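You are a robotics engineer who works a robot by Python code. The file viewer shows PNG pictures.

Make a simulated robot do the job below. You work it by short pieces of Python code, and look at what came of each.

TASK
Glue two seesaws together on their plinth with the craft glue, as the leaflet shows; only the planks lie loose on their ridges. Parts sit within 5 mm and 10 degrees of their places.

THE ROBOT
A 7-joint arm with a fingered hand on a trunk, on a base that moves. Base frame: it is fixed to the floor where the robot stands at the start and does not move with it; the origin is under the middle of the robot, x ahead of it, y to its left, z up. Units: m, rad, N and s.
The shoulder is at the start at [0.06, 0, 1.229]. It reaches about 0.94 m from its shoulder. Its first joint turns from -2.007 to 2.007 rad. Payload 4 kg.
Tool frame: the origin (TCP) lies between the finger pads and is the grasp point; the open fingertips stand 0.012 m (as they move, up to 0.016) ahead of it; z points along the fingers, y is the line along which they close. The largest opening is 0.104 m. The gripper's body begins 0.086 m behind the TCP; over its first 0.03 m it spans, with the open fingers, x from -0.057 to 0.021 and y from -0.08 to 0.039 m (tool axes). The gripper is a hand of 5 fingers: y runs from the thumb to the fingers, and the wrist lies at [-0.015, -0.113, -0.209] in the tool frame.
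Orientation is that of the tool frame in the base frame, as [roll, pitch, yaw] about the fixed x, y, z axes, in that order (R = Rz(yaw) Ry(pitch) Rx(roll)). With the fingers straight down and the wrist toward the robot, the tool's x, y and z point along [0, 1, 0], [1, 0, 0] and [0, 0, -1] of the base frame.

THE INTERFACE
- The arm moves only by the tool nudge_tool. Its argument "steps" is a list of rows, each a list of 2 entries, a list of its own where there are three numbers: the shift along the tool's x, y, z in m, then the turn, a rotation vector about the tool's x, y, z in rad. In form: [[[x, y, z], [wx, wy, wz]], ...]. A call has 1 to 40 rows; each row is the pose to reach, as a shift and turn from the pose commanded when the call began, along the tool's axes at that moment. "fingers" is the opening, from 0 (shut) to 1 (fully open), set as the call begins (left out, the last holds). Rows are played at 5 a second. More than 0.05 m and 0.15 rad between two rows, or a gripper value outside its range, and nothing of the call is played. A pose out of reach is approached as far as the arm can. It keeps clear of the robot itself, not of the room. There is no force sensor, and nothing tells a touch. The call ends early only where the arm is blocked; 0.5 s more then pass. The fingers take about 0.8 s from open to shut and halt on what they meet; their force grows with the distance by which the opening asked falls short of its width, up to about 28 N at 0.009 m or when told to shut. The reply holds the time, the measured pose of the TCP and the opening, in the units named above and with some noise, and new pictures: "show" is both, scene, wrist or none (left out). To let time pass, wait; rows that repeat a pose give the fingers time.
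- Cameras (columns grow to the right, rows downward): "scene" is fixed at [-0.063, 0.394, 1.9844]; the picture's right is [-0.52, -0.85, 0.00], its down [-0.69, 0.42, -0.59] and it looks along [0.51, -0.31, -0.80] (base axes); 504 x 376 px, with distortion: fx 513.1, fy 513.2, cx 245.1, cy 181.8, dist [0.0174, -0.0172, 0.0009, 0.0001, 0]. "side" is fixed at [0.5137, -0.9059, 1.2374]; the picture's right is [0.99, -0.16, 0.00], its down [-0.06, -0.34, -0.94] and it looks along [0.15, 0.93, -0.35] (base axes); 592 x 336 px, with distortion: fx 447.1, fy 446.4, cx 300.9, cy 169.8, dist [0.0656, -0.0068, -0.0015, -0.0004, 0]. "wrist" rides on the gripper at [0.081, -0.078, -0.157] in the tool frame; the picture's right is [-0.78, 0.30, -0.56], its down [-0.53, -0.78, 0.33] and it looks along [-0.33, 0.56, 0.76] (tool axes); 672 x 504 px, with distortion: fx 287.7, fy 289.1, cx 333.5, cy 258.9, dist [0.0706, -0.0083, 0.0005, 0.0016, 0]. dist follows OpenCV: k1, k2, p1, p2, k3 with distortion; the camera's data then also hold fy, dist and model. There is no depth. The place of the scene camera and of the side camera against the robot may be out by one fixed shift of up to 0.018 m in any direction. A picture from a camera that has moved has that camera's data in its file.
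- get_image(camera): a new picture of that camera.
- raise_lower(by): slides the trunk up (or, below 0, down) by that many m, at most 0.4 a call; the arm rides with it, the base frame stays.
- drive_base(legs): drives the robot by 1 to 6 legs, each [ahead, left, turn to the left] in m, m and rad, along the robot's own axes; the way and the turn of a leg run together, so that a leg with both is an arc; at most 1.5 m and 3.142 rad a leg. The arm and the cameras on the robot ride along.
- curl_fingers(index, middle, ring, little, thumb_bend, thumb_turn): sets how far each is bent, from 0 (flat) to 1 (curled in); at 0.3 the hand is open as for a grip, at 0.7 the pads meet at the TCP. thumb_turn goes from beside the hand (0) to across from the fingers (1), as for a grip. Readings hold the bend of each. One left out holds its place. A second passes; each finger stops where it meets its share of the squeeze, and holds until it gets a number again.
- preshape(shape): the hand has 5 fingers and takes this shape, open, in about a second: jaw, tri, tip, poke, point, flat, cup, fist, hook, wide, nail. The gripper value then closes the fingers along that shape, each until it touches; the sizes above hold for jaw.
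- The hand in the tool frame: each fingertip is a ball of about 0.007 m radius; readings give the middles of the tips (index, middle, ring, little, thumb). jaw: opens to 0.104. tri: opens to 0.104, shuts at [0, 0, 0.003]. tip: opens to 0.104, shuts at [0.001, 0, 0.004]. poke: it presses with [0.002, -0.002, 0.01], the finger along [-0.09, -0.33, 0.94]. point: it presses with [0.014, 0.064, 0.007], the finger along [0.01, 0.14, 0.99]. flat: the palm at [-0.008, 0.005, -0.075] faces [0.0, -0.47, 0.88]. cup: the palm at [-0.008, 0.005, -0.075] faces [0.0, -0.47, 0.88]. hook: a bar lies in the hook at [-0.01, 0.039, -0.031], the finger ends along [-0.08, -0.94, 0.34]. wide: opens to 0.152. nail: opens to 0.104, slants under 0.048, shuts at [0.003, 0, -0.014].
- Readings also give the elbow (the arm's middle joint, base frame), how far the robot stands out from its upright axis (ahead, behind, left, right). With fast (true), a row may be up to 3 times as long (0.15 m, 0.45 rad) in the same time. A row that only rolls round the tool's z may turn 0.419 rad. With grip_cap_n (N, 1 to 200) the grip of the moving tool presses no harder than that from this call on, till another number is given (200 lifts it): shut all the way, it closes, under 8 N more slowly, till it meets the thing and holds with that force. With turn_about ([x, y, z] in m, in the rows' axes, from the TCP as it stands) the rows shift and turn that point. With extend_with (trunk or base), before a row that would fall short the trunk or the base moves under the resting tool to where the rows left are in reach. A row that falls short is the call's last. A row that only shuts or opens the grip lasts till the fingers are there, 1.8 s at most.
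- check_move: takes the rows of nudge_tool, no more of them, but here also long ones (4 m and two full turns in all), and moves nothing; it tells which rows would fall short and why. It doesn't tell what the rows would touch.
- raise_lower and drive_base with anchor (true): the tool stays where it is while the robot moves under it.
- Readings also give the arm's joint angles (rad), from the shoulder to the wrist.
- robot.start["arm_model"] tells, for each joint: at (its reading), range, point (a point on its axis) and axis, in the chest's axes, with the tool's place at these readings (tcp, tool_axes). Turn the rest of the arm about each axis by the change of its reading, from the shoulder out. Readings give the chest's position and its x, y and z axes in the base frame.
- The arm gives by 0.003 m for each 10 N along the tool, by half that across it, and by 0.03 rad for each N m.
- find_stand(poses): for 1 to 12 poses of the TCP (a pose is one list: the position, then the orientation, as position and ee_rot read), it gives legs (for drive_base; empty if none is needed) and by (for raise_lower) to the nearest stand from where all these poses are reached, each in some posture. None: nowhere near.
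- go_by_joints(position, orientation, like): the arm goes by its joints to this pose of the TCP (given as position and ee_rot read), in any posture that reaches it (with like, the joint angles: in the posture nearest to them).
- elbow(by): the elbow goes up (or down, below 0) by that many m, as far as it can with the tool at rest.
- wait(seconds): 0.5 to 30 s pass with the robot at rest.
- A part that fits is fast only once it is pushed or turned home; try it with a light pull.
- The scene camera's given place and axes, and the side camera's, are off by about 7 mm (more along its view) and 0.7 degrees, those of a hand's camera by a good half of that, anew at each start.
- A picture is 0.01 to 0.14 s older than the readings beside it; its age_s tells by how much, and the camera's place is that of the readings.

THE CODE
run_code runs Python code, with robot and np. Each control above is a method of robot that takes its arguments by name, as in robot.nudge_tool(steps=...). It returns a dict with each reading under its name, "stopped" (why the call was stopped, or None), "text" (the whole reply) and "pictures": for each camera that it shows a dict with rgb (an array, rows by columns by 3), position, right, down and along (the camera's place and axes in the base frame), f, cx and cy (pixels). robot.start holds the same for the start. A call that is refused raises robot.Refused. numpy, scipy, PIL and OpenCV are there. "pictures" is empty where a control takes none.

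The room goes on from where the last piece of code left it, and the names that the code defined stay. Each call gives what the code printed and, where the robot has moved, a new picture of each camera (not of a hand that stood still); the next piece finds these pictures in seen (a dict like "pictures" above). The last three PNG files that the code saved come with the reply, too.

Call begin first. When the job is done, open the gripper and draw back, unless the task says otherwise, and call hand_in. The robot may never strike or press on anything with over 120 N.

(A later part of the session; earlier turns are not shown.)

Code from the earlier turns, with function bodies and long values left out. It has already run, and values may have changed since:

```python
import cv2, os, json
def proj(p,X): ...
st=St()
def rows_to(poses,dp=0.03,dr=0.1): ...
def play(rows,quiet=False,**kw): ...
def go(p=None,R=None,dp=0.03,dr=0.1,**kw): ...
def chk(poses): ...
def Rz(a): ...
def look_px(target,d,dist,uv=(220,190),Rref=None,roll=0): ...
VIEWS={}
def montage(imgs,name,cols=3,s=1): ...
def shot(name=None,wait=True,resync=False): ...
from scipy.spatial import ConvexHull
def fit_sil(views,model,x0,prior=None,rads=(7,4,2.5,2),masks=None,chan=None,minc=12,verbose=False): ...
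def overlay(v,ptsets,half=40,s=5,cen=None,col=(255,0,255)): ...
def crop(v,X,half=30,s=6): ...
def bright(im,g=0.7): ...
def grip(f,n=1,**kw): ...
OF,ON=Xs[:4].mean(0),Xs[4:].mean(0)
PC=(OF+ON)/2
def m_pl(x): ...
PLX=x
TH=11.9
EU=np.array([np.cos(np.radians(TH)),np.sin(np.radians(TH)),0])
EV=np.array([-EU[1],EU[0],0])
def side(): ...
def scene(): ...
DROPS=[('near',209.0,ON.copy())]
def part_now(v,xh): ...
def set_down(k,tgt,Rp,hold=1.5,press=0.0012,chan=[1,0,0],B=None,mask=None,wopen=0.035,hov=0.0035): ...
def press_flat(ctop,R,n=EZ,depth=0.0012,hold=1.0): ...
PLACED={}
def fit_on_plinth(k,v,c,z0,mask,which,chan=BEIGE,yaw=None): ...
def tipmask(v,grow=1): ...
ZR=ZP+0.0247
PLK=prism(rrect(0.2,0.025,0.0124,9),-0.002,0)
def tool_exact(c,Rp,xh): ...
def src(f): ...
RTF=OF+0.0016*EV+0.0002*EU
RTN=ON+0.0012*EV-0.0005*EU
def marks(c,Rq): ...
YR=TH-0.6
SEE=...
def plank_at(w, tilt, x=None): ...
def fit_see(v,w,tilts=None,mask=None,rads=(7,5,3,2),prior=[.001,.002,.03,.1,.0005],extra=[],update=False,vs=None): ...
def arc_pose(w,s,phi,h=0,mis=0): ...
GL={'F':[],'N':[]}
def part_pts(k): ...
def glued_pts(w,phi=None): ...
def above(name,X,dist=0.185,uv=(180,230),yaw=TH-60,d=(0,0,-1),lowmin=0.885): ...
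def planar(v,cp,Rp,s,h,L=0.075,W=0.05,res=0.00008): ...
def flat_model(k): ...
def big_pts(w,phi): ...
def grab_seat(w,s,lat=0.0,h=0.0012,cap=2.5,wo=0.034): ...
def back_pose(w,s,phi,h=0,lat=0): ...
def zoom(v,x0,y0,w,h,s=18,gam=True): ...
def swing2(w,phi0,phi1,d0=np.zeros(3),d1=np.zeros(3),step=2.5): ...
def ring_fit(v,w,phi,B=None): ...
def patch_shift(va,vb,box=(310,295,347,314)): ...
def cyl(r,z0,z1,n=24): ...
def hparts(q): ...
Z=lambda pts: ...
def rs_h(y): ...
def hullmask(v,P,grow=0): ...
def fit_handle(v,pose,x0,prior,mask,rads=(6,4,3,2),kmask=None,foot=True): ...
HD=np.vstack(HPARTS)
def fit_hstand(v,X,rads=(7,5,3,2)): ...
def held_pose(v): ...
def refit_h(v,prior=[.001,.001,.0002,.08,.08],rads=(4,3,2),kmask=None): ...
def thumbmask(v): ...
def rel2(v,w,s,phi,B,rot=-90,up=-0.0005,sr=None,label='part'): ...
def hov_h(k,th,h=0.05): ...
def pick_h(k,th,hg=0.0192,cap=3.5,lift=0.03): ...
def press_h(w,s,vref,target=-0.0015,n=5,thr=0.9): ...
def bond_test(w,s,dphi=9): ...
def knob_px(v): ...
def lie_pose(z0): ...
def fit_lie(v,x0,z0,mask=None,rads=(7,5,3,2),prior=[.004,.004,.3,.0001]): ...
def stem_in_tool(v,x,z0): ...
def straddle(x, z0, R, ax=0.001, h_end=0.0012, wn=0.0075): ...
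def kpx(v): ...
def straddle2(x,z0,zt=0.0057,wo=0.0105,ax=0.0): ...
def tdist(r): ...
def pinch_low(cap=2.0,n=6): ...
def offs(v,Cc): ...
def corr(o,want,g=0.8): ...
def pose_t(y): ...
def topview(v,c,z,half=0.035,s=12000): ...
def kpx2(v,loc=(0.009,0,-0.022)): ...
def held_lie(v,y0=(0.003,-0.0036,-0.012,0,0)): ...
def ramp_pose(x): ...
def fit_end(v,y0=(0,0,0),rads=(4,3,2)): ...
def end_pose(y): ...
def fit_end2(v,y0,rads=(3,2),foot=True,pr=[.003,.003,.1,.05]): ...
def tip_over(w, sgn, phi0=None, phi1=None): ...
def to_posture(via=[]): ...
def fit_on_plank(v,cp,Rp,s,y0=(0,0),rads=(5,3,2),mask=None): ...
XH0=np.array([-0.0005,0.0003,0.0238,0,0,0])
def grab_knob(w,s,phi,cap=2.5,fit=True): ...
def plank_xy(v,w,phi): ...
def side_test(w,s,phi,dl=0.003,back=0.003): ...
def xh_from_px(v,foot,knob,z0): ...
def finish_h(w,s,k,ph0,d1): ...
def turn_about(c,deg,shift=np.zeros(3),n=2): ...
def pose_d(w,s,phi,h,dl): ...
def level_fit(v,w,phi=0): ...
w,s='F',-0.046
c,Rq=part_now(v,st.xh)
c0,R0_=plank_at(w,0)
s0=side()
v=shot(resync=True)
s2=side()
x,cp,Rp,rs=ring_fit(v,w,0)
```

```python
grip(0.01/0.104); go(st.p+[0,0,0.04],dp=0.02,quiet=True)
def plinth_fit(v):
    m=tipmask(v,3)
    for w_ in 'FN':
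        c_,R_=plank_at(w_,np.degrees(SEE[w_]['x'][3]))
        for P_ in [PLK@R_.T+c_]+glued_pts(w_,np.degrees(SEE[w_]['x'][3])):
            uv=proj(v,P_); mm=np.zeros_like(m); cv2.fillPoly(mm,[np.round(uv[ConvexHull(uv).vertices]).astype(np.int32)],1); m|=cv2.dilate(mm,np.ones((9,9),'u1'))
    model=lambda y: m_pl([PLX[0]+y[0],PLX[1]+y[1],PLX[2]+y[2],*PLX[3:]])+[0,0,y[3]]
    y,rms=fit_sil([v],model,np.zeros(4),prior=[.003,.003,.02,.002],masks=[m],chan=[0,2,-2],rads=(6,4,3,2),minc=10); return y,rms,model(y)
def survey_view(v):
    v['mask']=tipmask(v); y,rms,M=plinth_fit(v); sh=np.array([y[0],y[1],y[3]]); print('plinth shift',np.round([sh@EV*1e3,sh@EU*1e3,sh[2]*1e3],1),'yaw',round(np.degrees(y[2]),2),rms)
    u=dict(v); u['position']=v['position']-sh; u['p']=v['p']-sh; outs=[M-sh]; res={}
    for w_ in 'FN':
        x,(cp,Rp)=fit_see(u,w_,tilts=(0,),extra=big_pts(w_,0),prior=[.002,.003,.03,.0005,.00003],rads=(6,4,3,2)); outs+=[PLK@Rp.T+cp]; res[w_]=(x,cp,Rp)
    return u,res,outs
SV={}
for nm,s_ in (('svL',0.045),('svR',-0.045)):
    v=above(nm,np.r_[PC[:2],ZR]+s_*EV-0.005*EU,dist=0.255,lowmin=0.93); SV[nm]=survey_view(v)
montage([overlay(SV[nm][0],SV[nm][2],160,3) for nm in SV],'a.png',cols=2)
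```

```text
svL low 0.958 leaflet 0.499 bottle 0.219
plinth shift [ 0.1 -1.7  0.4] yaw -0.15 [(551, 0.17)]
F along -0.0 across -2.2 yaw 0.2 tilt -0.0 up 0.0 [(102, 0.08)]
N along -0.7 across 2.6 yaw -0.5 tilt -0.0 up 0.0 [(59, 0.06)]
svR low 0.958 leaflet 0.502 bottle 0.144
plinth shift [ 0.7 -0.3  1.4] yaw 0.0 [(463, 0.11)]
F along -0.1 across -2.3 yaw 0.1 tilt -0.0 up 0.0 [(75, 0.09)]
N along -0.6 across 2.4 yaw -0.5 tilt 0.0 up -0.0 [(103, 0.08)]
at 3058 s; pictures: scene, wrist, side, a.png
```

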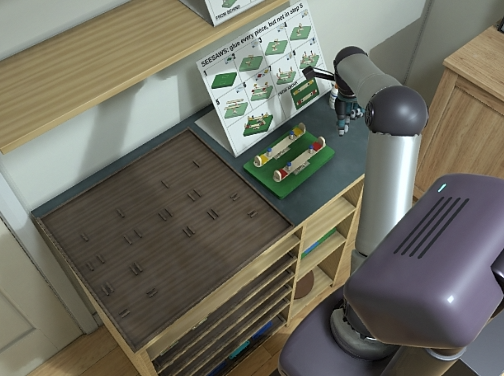

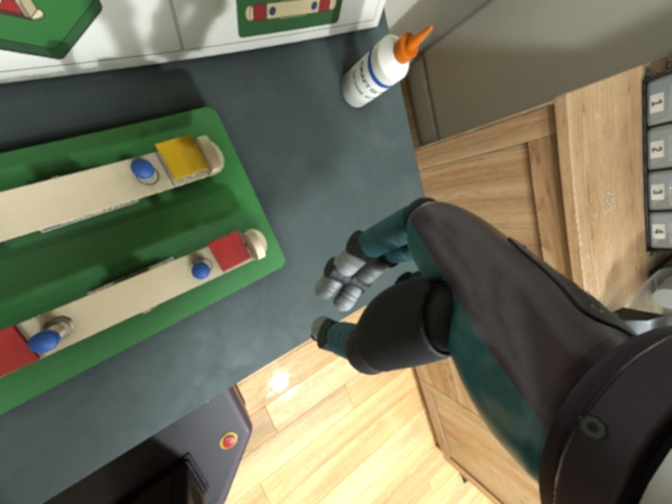

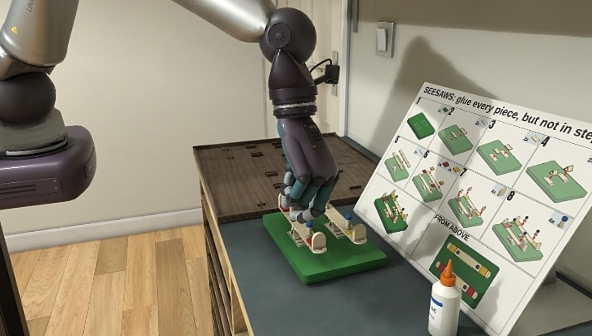

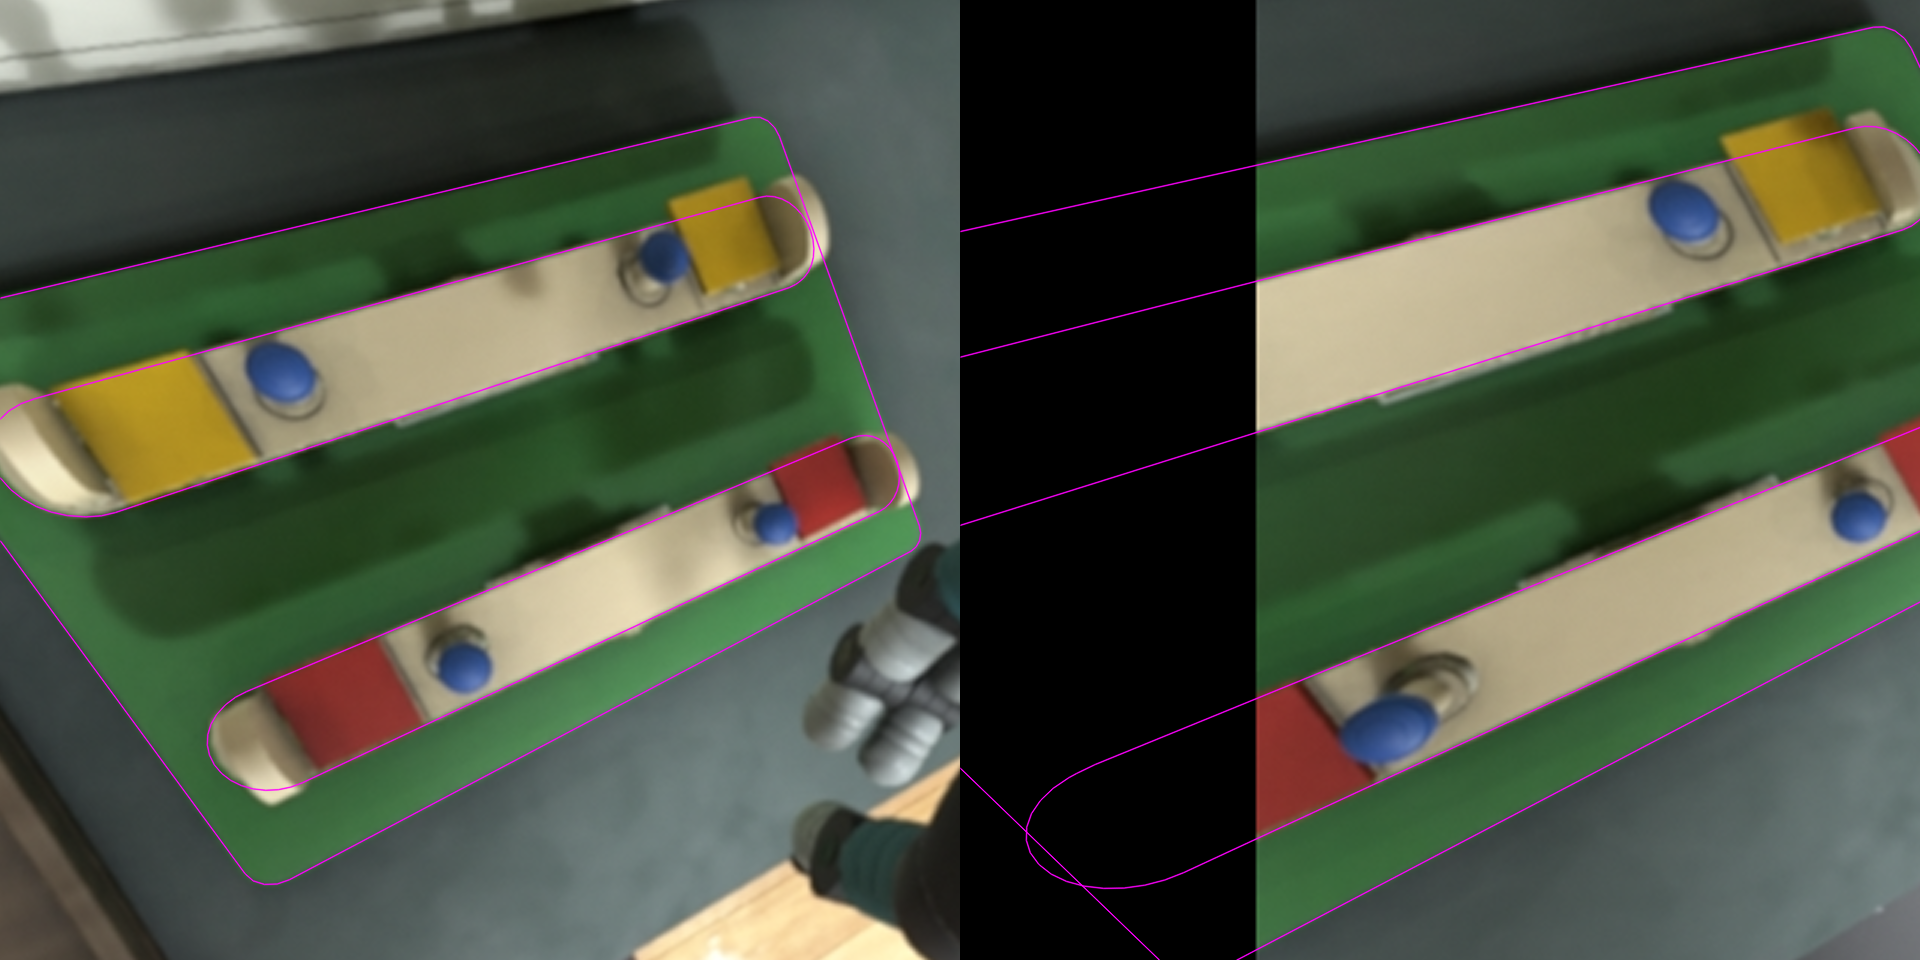

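```python
sc=scene(); sd=side(); v=shot(wait=False)
montage([crop(sd,np.r_[PC[:2],0.87],110,5), crop(sc,np.r_[PC[:2],0.87],70,5)],'a.png',2)
for s in (-0.046,0.046):
    p,R=back_pose('N',s,0,0.06); print(s,np.round(p,4),chk([(st.p+[0,0,0.01],st.R),(np.r_[p[:2],max(p[2],0.96)],R),(p,R)]))
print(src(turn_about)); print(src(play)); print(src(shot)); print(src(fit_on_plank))
print(SV.keys() if hasattr(SV,'keys') else type(SV))
```

```text
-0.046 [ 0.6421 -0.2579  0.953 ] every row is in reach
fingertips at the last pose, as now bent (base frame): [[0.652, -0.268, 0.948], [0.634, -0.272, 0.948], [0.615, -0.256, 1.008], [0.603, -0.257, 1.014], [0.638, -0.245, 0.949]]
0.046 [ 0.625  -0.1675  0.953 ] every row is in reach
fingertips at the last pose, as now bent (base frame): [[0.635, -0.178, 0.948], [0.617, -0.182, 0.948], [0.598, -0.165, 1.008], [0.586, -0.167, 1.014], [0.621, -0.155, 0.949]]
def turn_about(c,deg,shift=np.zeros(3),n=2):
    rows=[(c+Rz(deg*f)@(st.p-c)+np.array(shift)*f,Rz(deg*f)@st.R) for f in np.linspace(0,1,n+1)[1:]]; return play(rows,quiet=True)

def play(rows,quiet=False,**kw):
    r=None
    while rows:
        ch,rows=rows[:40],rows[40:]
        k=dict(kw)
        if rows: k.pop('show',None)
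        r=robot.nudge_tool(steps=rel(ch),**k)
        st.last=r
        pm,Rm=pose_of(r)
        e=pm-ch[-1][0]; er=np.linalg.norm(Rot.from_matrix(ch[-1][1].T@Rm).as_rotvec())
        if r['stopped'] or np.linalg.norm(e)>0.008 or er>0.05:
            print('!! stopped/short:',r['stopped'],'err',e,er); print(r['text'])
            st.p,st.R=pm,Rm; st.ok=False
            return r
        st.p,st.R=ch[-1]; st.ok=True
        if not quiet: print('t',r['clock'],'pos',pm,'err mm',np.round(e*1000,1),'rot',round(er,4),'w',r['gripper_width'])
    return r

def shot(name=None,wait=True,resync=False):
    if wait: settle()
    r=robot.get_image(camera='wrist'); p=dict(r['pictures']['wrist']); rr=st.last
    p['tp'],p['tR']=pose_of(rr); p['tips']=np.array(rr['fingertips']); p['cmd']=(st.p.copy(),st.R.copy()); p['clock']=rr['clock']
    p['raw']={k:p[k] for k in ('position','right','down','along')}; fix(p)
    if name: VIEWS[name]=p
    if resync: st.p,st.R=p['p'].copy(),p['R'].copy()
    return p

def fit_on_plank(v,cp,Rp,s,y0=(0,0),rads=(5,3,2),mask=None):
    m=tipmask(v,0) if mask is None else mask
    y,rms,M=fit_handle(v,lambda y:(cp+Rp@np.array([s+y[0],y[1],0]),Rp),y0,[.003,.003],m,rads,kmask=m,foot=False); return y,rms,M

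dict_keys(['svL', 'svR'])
at 3058 s; pictures: scene, wrist, side
```

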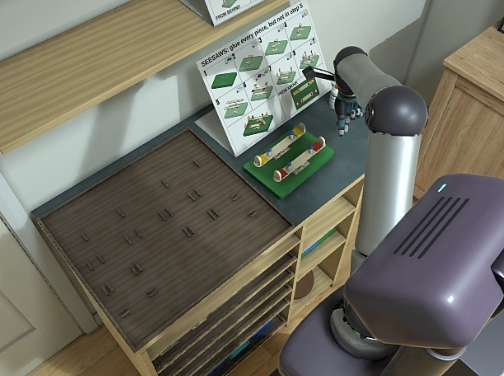

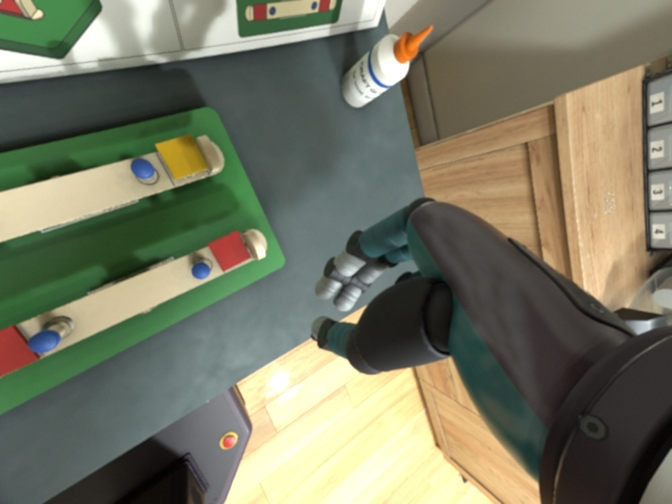

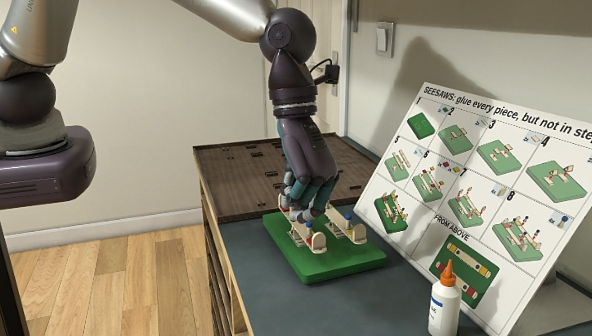

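```python
st.xh=XH0.copy()
w,s='N',-0.046
p,R=back_pose(w,s,0,0.06)
play(rows_to([(st.p+[0,0,0.01],st.R),(np.r_[p[:2],max(p[2],0.96)],R),(p,R)],0.03,0.1),quiet=True)
v=grab_knob(w,s,0)
va=shot(wait=False); sa=side()
montage([zoom(va,235,245,160,140,4),crop(sa,np.r_[PC[:2],0.87],70,8)],'a.png',2)
print(knob_px(va), st.last['gripper_width'])
```

```text
knob at [ 1.4 -0.2] [(37, 0.08, 0.22), (0, 0, 0)]
off in tool [ 0.1 -0.3 -0.7]
[ 9.2  6.5  3.1 -7.2  5.3  4.4  0.2 -4.5  2.6]
(array([314.1574, 308.941 ]), np.float64(13.5)) 0.0001
at 3065 s; pictures: scene, wrist, side
```

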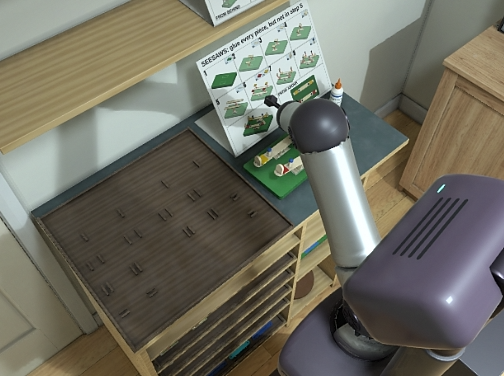

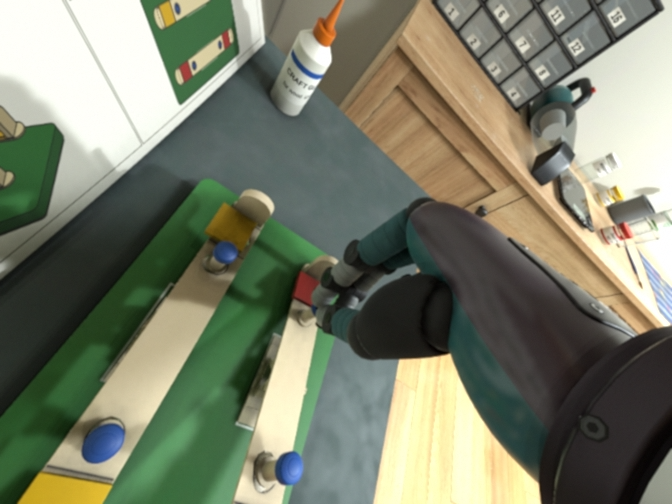

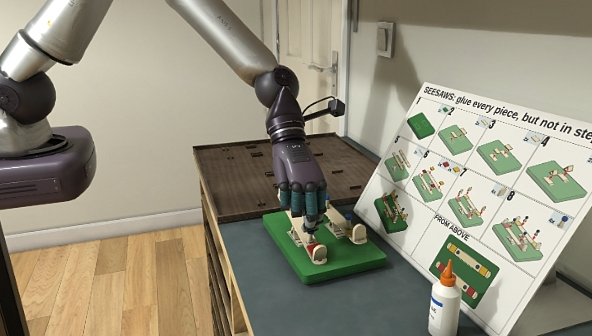

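```python
def meas(v,tag=''):
    u,res,outs=survey_view(v)
    for w_ in 'FN':
        x,cp,Rp=res[w_]; print(tag,w_,'along %.1f across %.1f yaw %.2f dz %.1f tilt?'%(x[0]*1e3,x[1]*1e3,np.degrees(x[2]),x[3]*1e3),np.round(x[4],4), 'right end across %.1f left end %.1f'%(((cp-0.065*Rp[:,0])-SEE[w_]['RT'])@EU*1e3,((cp+0.065*Rp[:,0])-SEE[w_]['RT'])@EU*1e3))
    return u,res,outs
ua,ra,oa=meas(va,'grip')
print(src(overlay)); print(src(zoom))
montage([zoom(va,200,230,160,240,4),crop(sa,np.r_[PC[:2],0.87],70,6)],'a.png',2)
```

```text
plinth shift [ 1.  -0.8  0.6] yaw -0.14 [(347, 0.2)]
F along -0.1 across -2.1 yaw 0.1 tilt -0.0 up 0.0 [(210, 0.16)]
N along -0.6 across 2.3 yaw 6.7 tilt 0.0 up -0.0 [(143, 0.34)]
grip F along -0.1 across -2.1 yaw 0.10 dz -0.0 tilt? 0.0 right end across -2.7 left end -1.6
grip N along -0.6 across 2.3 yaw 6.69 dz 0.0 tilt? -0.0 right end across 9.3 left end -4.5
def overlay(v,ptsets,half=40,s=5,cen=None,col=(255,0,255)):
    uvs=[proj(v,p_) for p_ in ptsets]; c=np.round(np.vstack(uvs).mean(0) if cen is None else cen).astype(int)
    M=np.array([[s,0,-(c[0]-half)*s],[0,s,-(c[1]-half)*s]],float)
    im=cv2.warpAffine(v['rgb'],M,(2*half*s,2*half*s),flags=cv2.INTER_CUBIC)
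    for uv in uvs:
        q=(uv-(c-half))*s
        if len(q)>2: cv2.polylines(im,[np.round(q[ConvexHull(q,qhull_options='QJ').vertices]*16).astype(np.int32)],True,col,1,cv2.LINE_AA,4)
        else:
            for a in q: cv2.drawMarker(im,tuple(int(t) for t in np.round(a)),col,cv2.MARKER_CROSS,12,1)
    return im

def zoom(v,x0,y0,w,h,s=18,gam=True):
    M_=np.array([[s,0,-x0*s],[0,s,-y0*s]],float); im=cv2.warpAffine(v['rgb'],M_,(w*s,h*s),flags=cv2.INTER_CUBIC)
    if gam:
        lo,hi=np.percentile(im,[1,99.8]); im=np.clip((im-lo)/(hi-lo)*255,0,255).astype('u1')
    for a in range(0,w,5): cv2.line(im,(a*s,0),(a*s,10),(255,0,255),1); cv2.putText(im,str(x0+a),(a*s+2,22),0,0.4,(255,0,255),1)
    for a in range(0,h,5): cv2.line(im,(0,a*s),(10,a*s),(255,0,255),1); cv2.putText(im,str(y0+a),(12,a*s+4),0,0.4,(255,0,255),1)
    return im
at 3065 s; pictures: a.png
```

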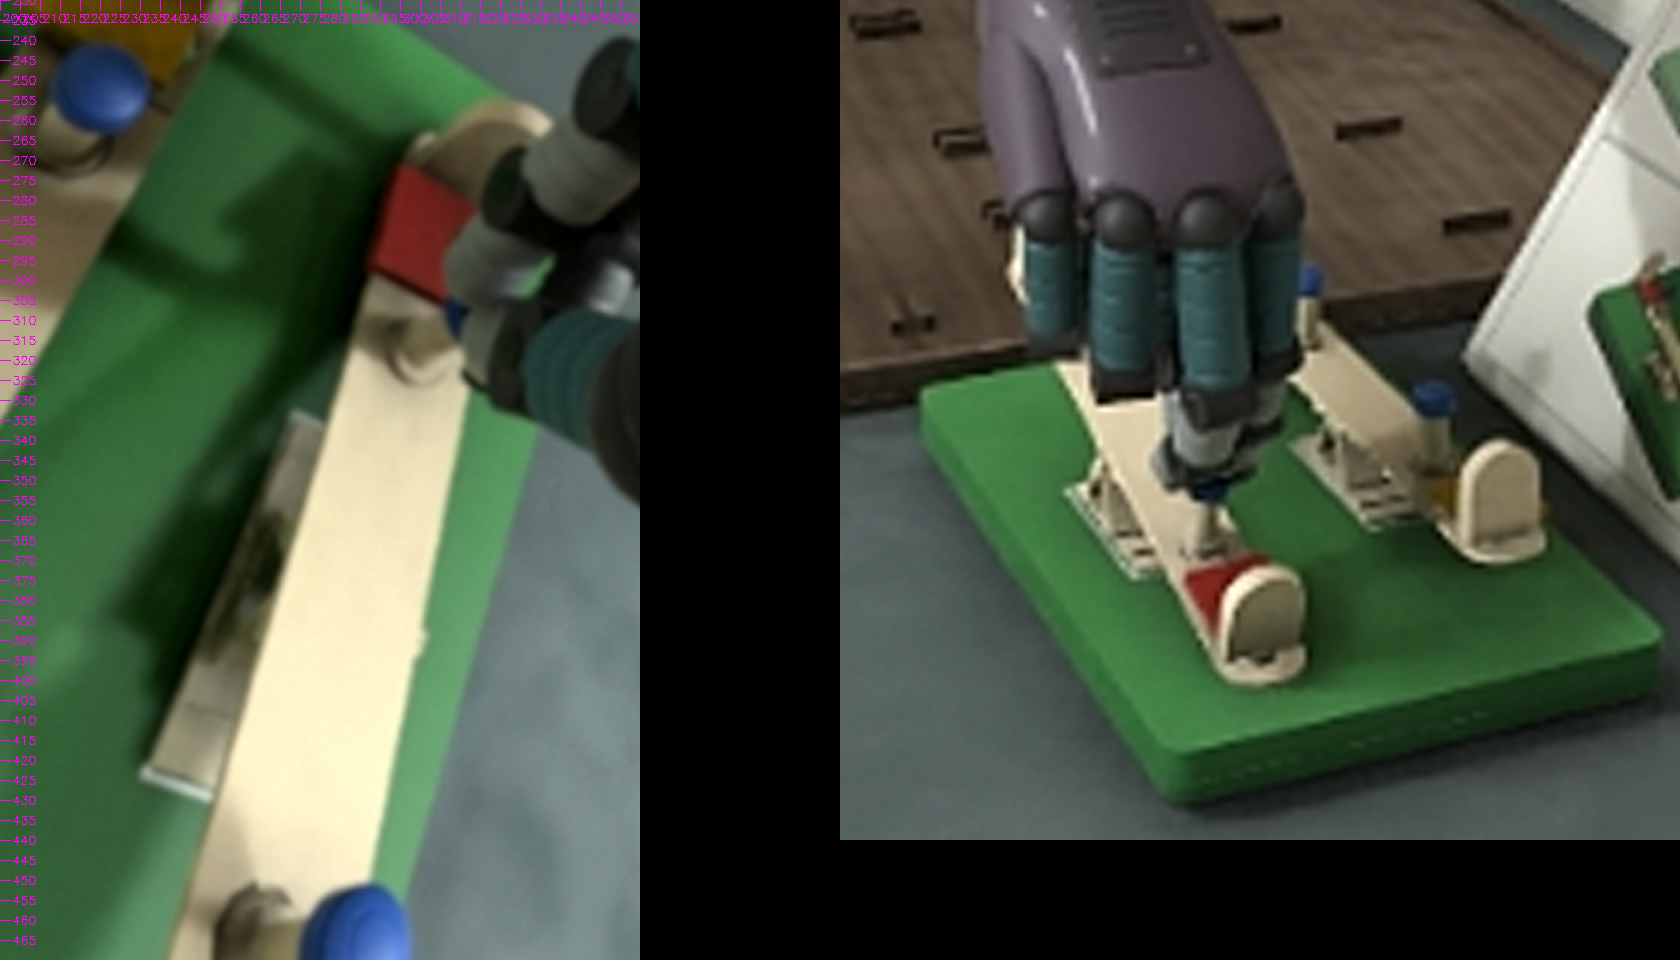

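View a.png

```text
The path a.png is not an absolute path, it should start with `/`. Maybe you meant /a.png?
```

```python
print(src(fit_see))
x,(cp,Rp)=fit_see(ua,'N',tilts=(0,3,6,9,12),extra=big_pts('N',0),prior=[.002,.003,.1,.001,.2],rads=(9,7,5,3,2))
print(x)
c=np.r_[RTN[:2],0.87]-0.03*EV
montage([crop(sd,c,45,9),crop(sa,c,45,9)],'a.png',2)
print(st.last['text'])
```

```text
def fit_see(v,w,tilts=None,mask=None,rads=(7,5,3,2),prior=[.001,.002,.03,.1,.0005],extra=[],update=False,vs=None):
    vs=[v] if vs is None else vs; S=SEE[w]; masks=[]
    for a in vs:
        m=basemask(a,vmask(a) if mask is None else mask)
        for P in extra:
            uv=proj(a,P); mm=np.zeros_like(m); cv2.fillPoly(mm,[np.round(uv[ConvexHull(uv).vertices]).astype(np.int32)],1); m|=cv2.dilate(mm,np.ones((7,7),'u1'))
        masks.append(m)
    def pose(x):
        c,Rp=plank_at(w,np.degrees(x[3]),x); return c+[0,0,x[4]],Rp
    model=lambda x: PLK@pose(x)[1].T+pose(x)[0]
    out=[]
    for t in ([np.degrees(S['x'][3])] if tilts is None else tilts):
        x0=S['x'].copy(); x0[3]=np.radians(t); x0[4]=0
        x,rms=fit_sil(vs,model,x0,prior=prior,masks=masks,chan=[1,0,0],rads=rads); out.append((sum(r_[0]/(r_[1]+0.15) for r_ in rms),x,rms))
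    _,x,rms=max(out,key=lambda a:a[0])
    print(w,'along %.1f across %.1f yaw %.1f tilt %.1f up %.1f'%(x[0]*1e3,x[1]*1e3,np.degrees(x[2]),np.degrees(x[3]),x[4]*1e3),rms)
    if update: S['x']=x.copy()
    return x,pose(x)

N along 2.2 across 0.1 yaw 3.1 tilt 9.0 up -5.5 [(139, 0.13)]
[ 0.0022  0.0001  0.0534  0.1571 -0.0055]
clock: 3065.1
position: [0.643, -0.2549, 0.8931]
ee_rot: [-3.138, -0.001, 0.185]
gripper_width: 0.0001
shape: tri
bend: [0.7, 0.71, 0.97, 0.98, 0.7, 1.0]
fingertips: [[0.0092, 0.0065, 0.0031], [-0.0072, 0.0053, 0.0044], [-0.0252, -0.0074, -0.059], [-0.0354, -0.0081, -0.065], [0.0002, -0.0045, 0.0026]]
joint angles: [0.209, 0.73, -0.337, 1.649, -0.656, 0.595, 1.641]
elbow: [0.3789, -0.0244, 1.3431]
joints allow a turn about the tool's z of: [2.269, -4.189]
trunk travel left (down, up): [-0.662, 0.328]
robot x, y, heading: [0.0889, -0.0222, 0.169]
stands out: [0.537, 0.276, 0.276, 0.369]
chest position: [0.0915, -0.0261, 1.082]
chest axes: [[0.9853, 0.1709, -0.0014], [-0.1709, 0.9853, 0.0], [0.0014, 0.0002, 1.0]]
at 3065 s; pictures: a.png
```

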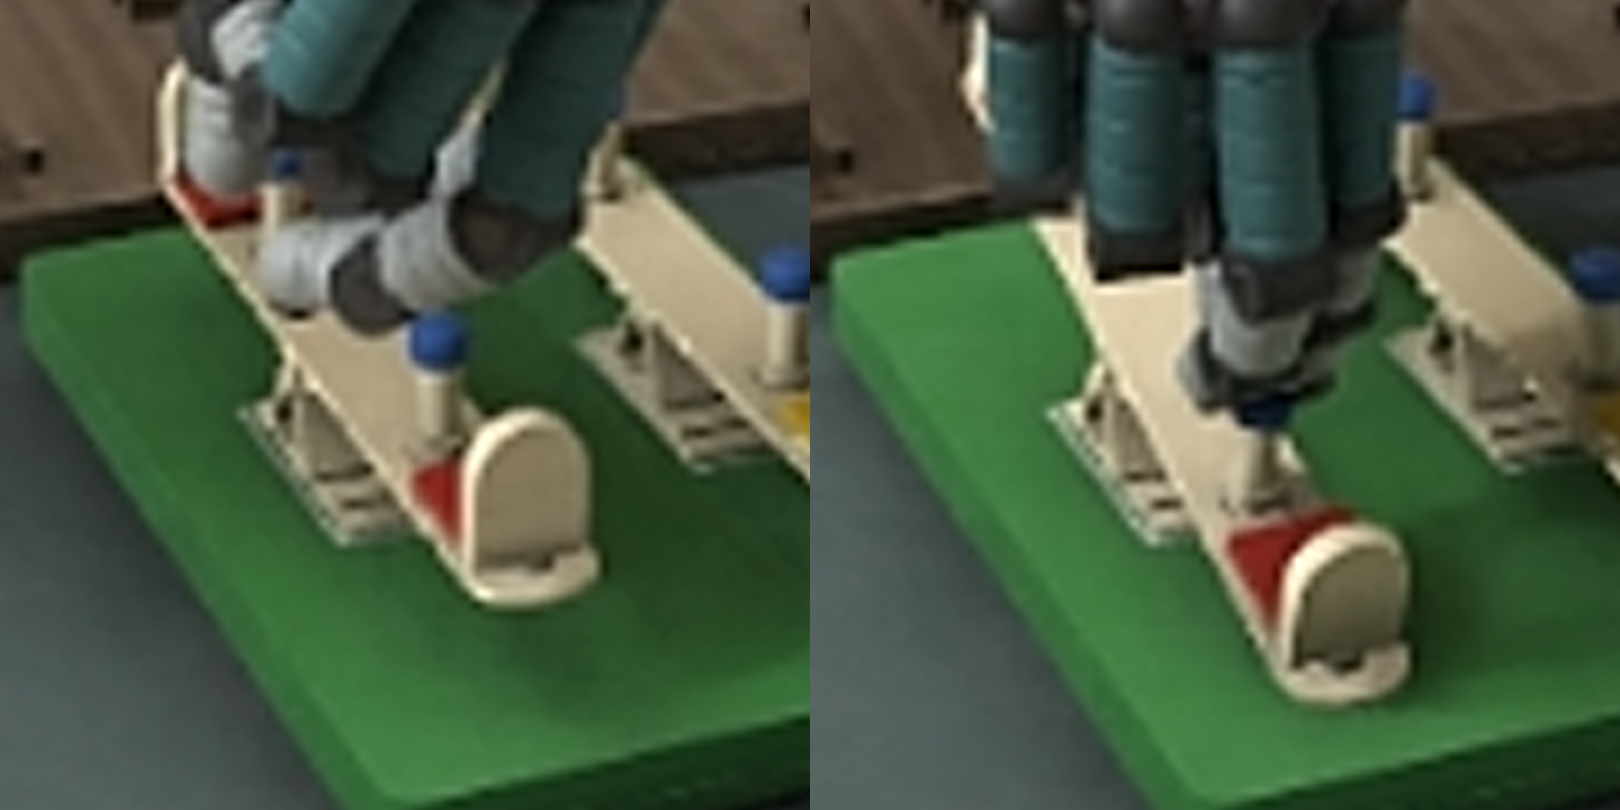

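```python
go(st.p+[0,0,0.004],dp=0.002,quiet=True)
grip(0.024/0.104); 
go(st.p+[0,0,0.03],dp=0.008,quiet=True)
v=shot(); sb=side()
v['mask']=tipmask(v); y,rms,M=plinth_fit(v); sh=np.array([y[0],y[1],y[3]]); print('plinth shift',np.round([sh@EV*1e3,sh@EU*1e3,sh[2]*1e3],1),rms)
x,(cp,Rp)=fit_see(v,'N',tilts=(0,7,14.4),extra=big_pts('N',14.4),prior=[.002,.003,.06,.01,.0005],rads=(9,7,5,3,2))
montage([overlay(v,[PLK@Rp.T+cp],half=150,s=3),crop(sb,c,45,9)],'a.png',2)
```

```text
plinth shift [-0.6 -0.3  1.3] [(366, 0.16)]
N along -0.7 across 1.3 yaw 0.3 tilt -0.2 up -1.7 [(127, 0.15)]
at 3069 s; pictures: scene, wrist, side, a.png
```

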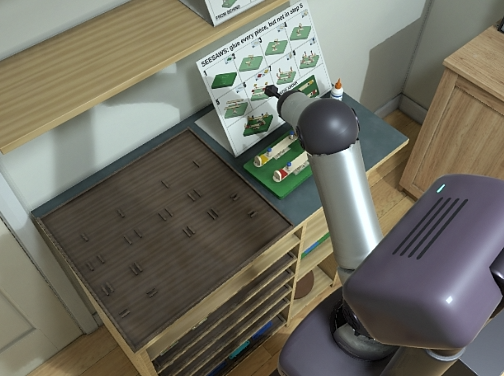

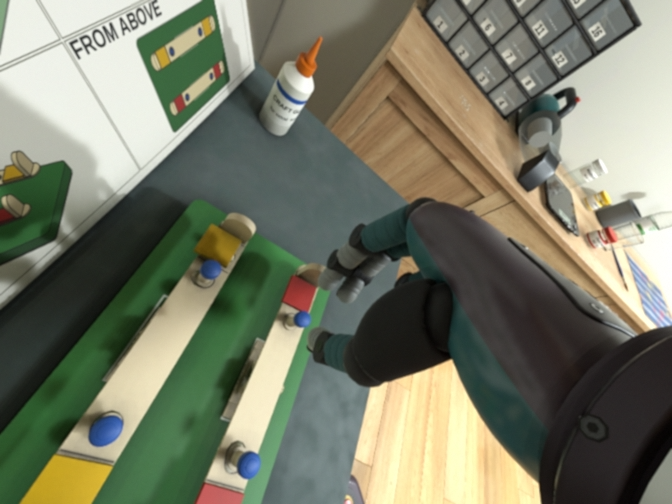

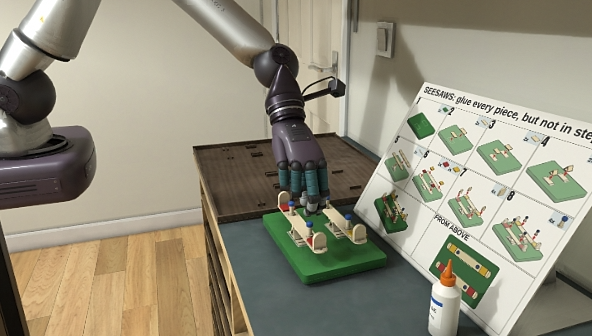

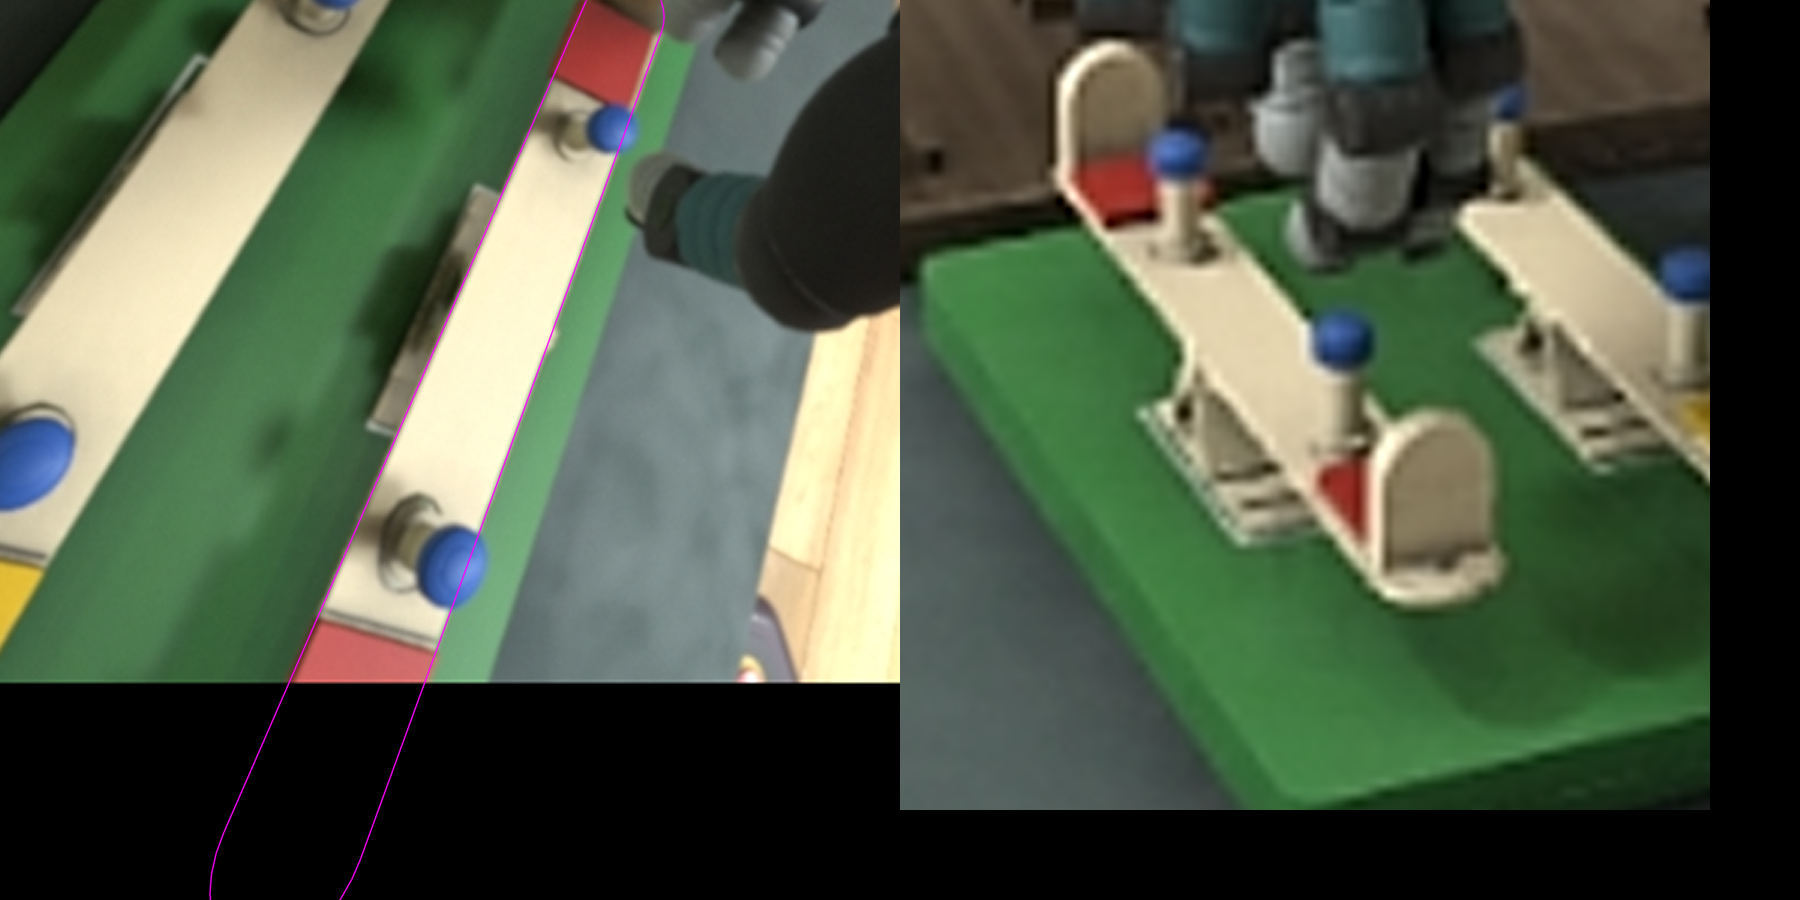

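```python
z=HD[:,2]; r=np.hypot(HD[:,0],HD[:,1])
for zz in np.unique(np.round(z,4)): print(zz, round(r[np.abs(z-zz)<6e-5].max(),4))
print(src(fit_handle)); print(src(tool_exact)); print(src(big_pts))
print(np.round(v['tips']*1000,1))
print([k for k in VIEWS][-25:])
```

```text
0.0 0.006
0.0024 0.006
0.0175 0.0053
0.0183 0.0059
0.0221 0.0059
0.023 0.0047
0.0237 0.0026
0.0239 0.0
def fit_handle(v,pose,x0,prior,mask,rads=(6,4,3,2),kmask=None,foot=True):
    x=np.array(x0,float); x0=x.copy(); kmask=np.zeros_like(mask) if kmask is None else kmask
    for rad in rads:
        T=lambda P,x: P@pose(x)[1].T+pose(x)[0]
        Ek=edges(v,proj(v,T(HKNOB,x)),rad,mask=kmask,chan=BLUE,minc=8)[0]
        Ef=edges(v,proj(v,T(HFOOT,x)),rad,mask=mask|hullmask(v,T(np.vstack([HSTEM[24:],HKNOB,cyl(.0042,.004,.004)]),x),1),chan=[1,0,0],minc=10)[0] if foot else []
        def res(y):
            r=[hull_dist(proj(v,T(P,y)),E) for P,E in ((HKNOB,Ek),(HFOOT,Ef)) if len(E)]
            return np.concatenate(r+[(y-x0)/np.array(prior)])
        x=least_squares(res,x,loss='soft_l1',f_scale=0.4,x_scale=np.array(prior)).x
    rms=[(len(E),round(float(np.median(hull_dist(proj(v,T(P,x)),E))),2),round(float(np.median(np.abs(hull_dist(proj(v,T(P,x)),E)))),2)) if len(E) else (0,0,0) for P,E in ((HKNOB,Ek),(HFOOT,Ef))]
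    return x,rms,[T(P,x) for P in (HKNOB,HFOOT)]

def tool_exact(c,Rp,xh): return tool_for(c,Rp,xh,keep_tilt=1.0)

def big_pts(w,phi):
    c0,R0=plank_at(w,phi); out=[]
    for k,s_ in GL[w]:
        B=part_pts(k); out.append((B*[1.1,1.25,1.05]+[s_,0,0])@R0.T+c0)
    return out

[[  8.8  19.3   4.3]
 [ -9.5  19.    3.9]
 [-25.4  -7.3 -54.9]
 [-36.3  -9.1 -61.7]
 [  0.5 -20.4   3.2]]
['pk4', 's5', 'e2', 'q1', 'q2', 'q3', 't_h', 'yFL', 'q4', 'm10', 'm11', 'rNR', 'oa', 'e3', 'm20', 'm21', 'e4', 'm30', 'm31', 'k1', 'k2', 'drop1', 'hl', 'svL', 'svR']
at 3069 s; pictures: none, as the robot has not moved
```

```python
w,s,phi='N',-0.046,0
XH1=np.array([0.0,0.0016,0.0225,0,0,0])
X,Rq=arc_pose(w,s,phi); p,R=tool_exact(X,Rq@Rz(-90),XH1); n=Rq[:,2]
go(p+0.02*n,R,dp=0.015,quiet=True); v=shot(); y,rms,M=fit_on_plank(v,X-Rq[:,0]*s,Rq,s); print('knob at',np.round(y*1000,1),rms)
X=X+Rq@np.r_[y,0]; p,R=tool_exact(X,Rq@Rz(-90),XH1); err=v['p']-st.p; print('err',np.round(err*1e3,1))
go(p-0.7*err,R,dp=0.007,quiet=True); v=shot(); y,rms,M=fit_on_plank(v,X-Rq[:,0]*s,Rq,s,rads=(3,2)); X=X+Rq@np.r_[y,0]; e=v['R'].T@(X-v['p']); print('knob foot in tool',np.round(e*1000,1),rms)
sb=side(); v0=v
u0,r0,o0=meas(v0,'open')
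montage([overlay(v,M,half=45,s=9),crop(sb,X+[0,0,0.015],30,13)],'a.png',2)
```

```text
knob at [ 1.9 -0.3] [(37, 0.05, 0.19), (0, 0, 0)]
err [-2.6 -0.2 -1.1]
knob foot in tool [ 0.1  0.9 23.6] [(39, 0.27, 0.39), (0, 0, 0)]
plinth shift [-0.2 -0.4  1.1] yaw -0.08 [(360, 0.19)]
F along -0.2 across -2.2 yaw 0.1 tilt -0.0 up 0.0 [(212, 0.18)]
N along -0.8 across 2.7 yaw 0.2 tilt -0.0 up -0.0 [(115, 0.67)]
open F along -0.2 across -2.2 yaw 0.07 dz -0.0 tilt? 0.0 right end across -2.8 left end -1.6
open N along -0.8 across 2.7 yaw 0.18 dz -0.0 tilt? -0.0 right end across 2.2 left end 3.1
at 3072 s; pictures: scene, wrist, side, a.png
```

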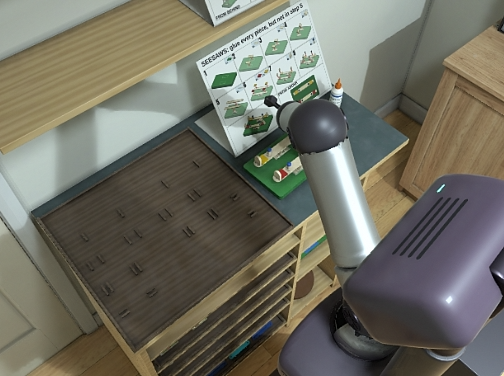

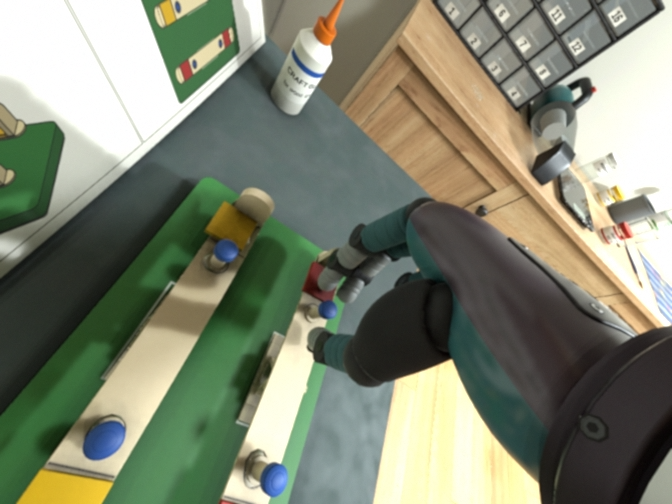

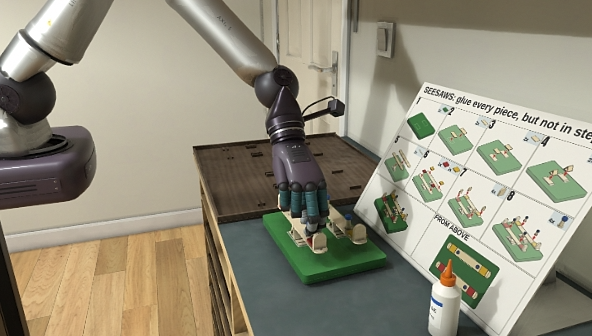

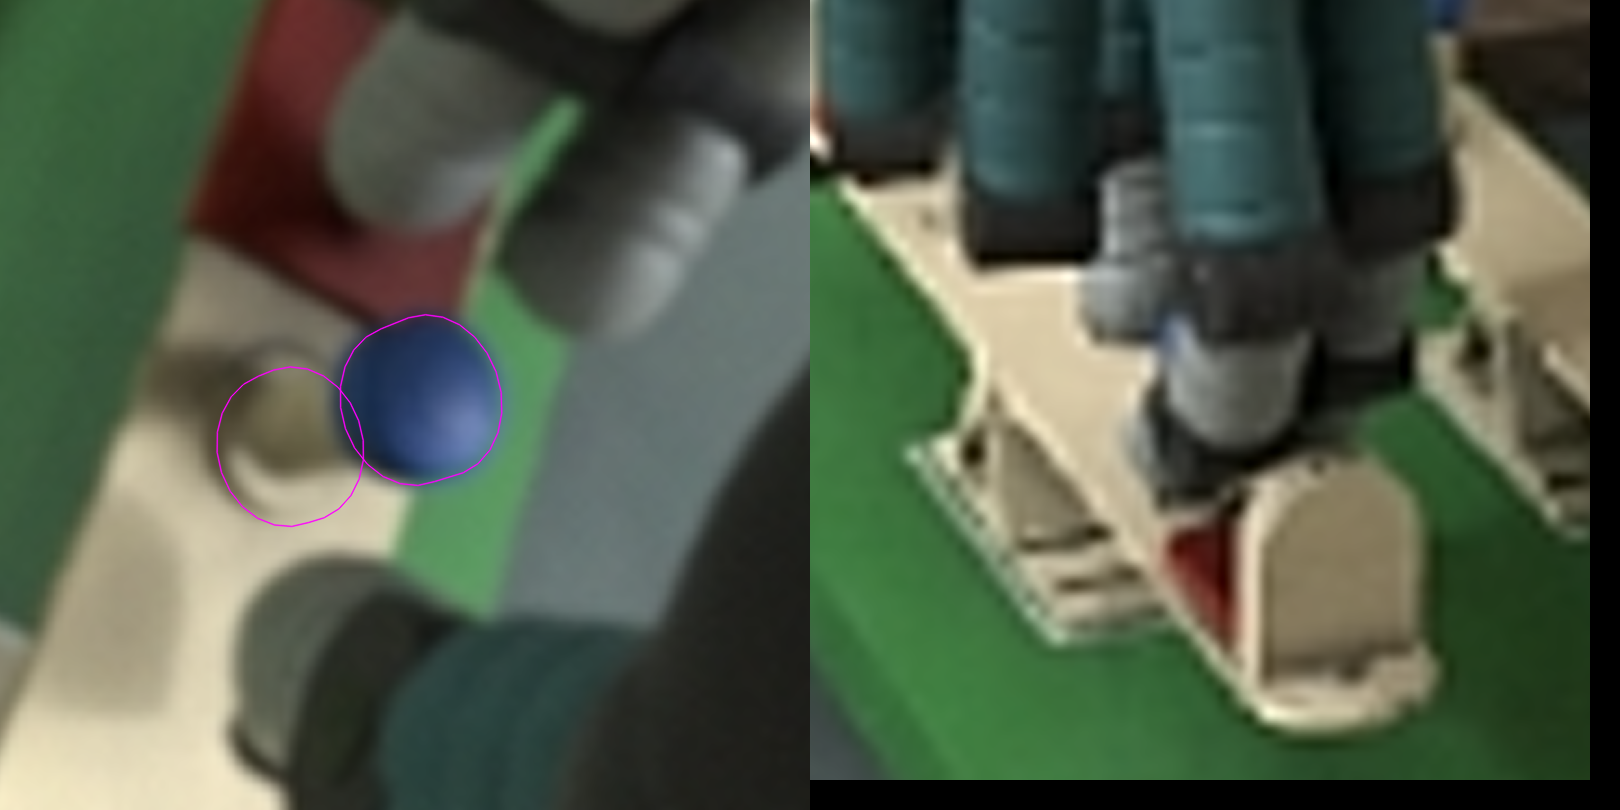

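```python
x,(cp,Rp)=fit_see(u0,'N',tilts=(0,2,4,6),extra=big_pts('N',2),prior=[.0005,.003,.05,.1,.00003],rads=(6,4,3,2))
c=np.r_[RTN[:2],0.87]-0.06*EV
montage([crop(sd,c,30,13),crop(sb,c,30,13)],'a.png',2)
print(GL['N']); 
for k,s_ in GL['N']:
    B=part_pts(k); print(k,s_,B.min(0),B.max(0))
```

```text
N along -0.7 across 2.6 yaw 3.9 tilt -9.4 up -0.0 [(117, 0.29)]
[('rA', 0.0712), ('rB', -0.0712), ('kB', -0.0868), ('kA', 0.089), ('hC', -0.046), ('hD', 0.046)]
rA 0.0712 [-0.0123 -0.0123  0.    ] [0.0123 0.0123 0.004 ]
rB -0.0712 [-0.0123 -0.0123  0.    ] [0.0123 0.0123 0.004 ]
kB -0.0868 [-0.003  -0.0112  0.    ] [0.003  0.0112 0.0268]
kA 0.089 [-0.003  -0.0112  0.    ] [0.003  0.0112 0.0268]
hC -0.046 [-0.006 -0.006  0.   ] [0.006  0.006  0.0239]
hD 0.046 [-0.006 -0.006  0.   ] [0.006  0.006  0.0239]
at 3072 s; pictures: a.png
```

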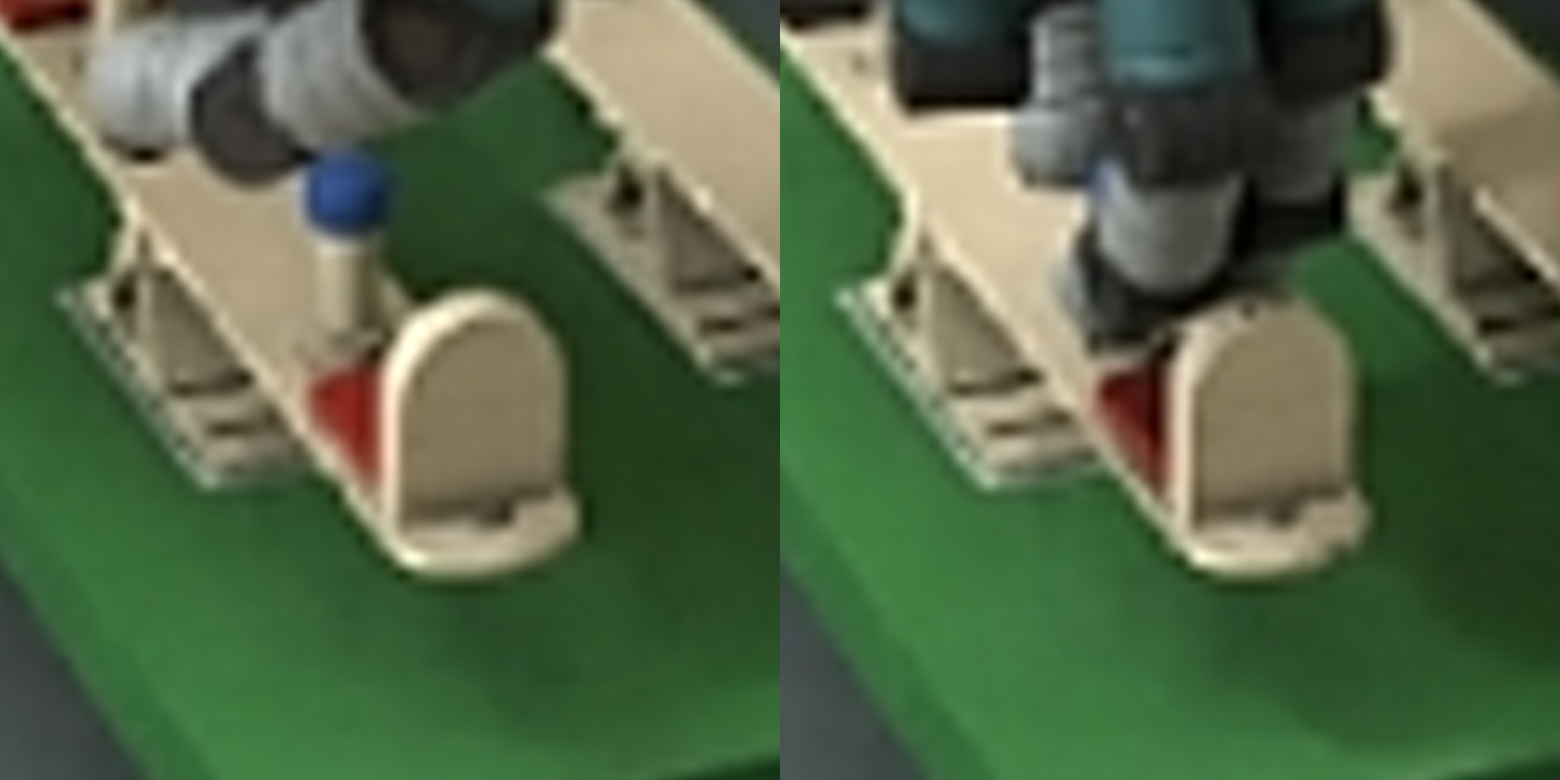

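```python
e=v['R'].T@(X-v['p'])-XH1[:3]
go(st.p+v['R']@e*1.1,quiet=True); v=shot(); print(np.round(v['R'].T@(X-v['p'])*1000,1))
r=grip(0,grip_cap_n=2.5); va=shot(wait=False); sa=side(); print(r['gripper_width'],np.round(va['tips'][[0,1,4]].ravel()*1000,1),knob_px(va))
montage([zoom(va,265,275,80,80,9),crop(sa,c,30,12)],'a.png',2)
```

```text
[ 1.7  2.  21.7]
0.0024 [ 9.1  7.2  4.4 -8.7  7.5  2.9  0.7 -9.3  2.9] (array([338.5315, 305.5444]), np.float64(249.375))
at 3075 s; pictures: scene, wrist, side, a.png
```

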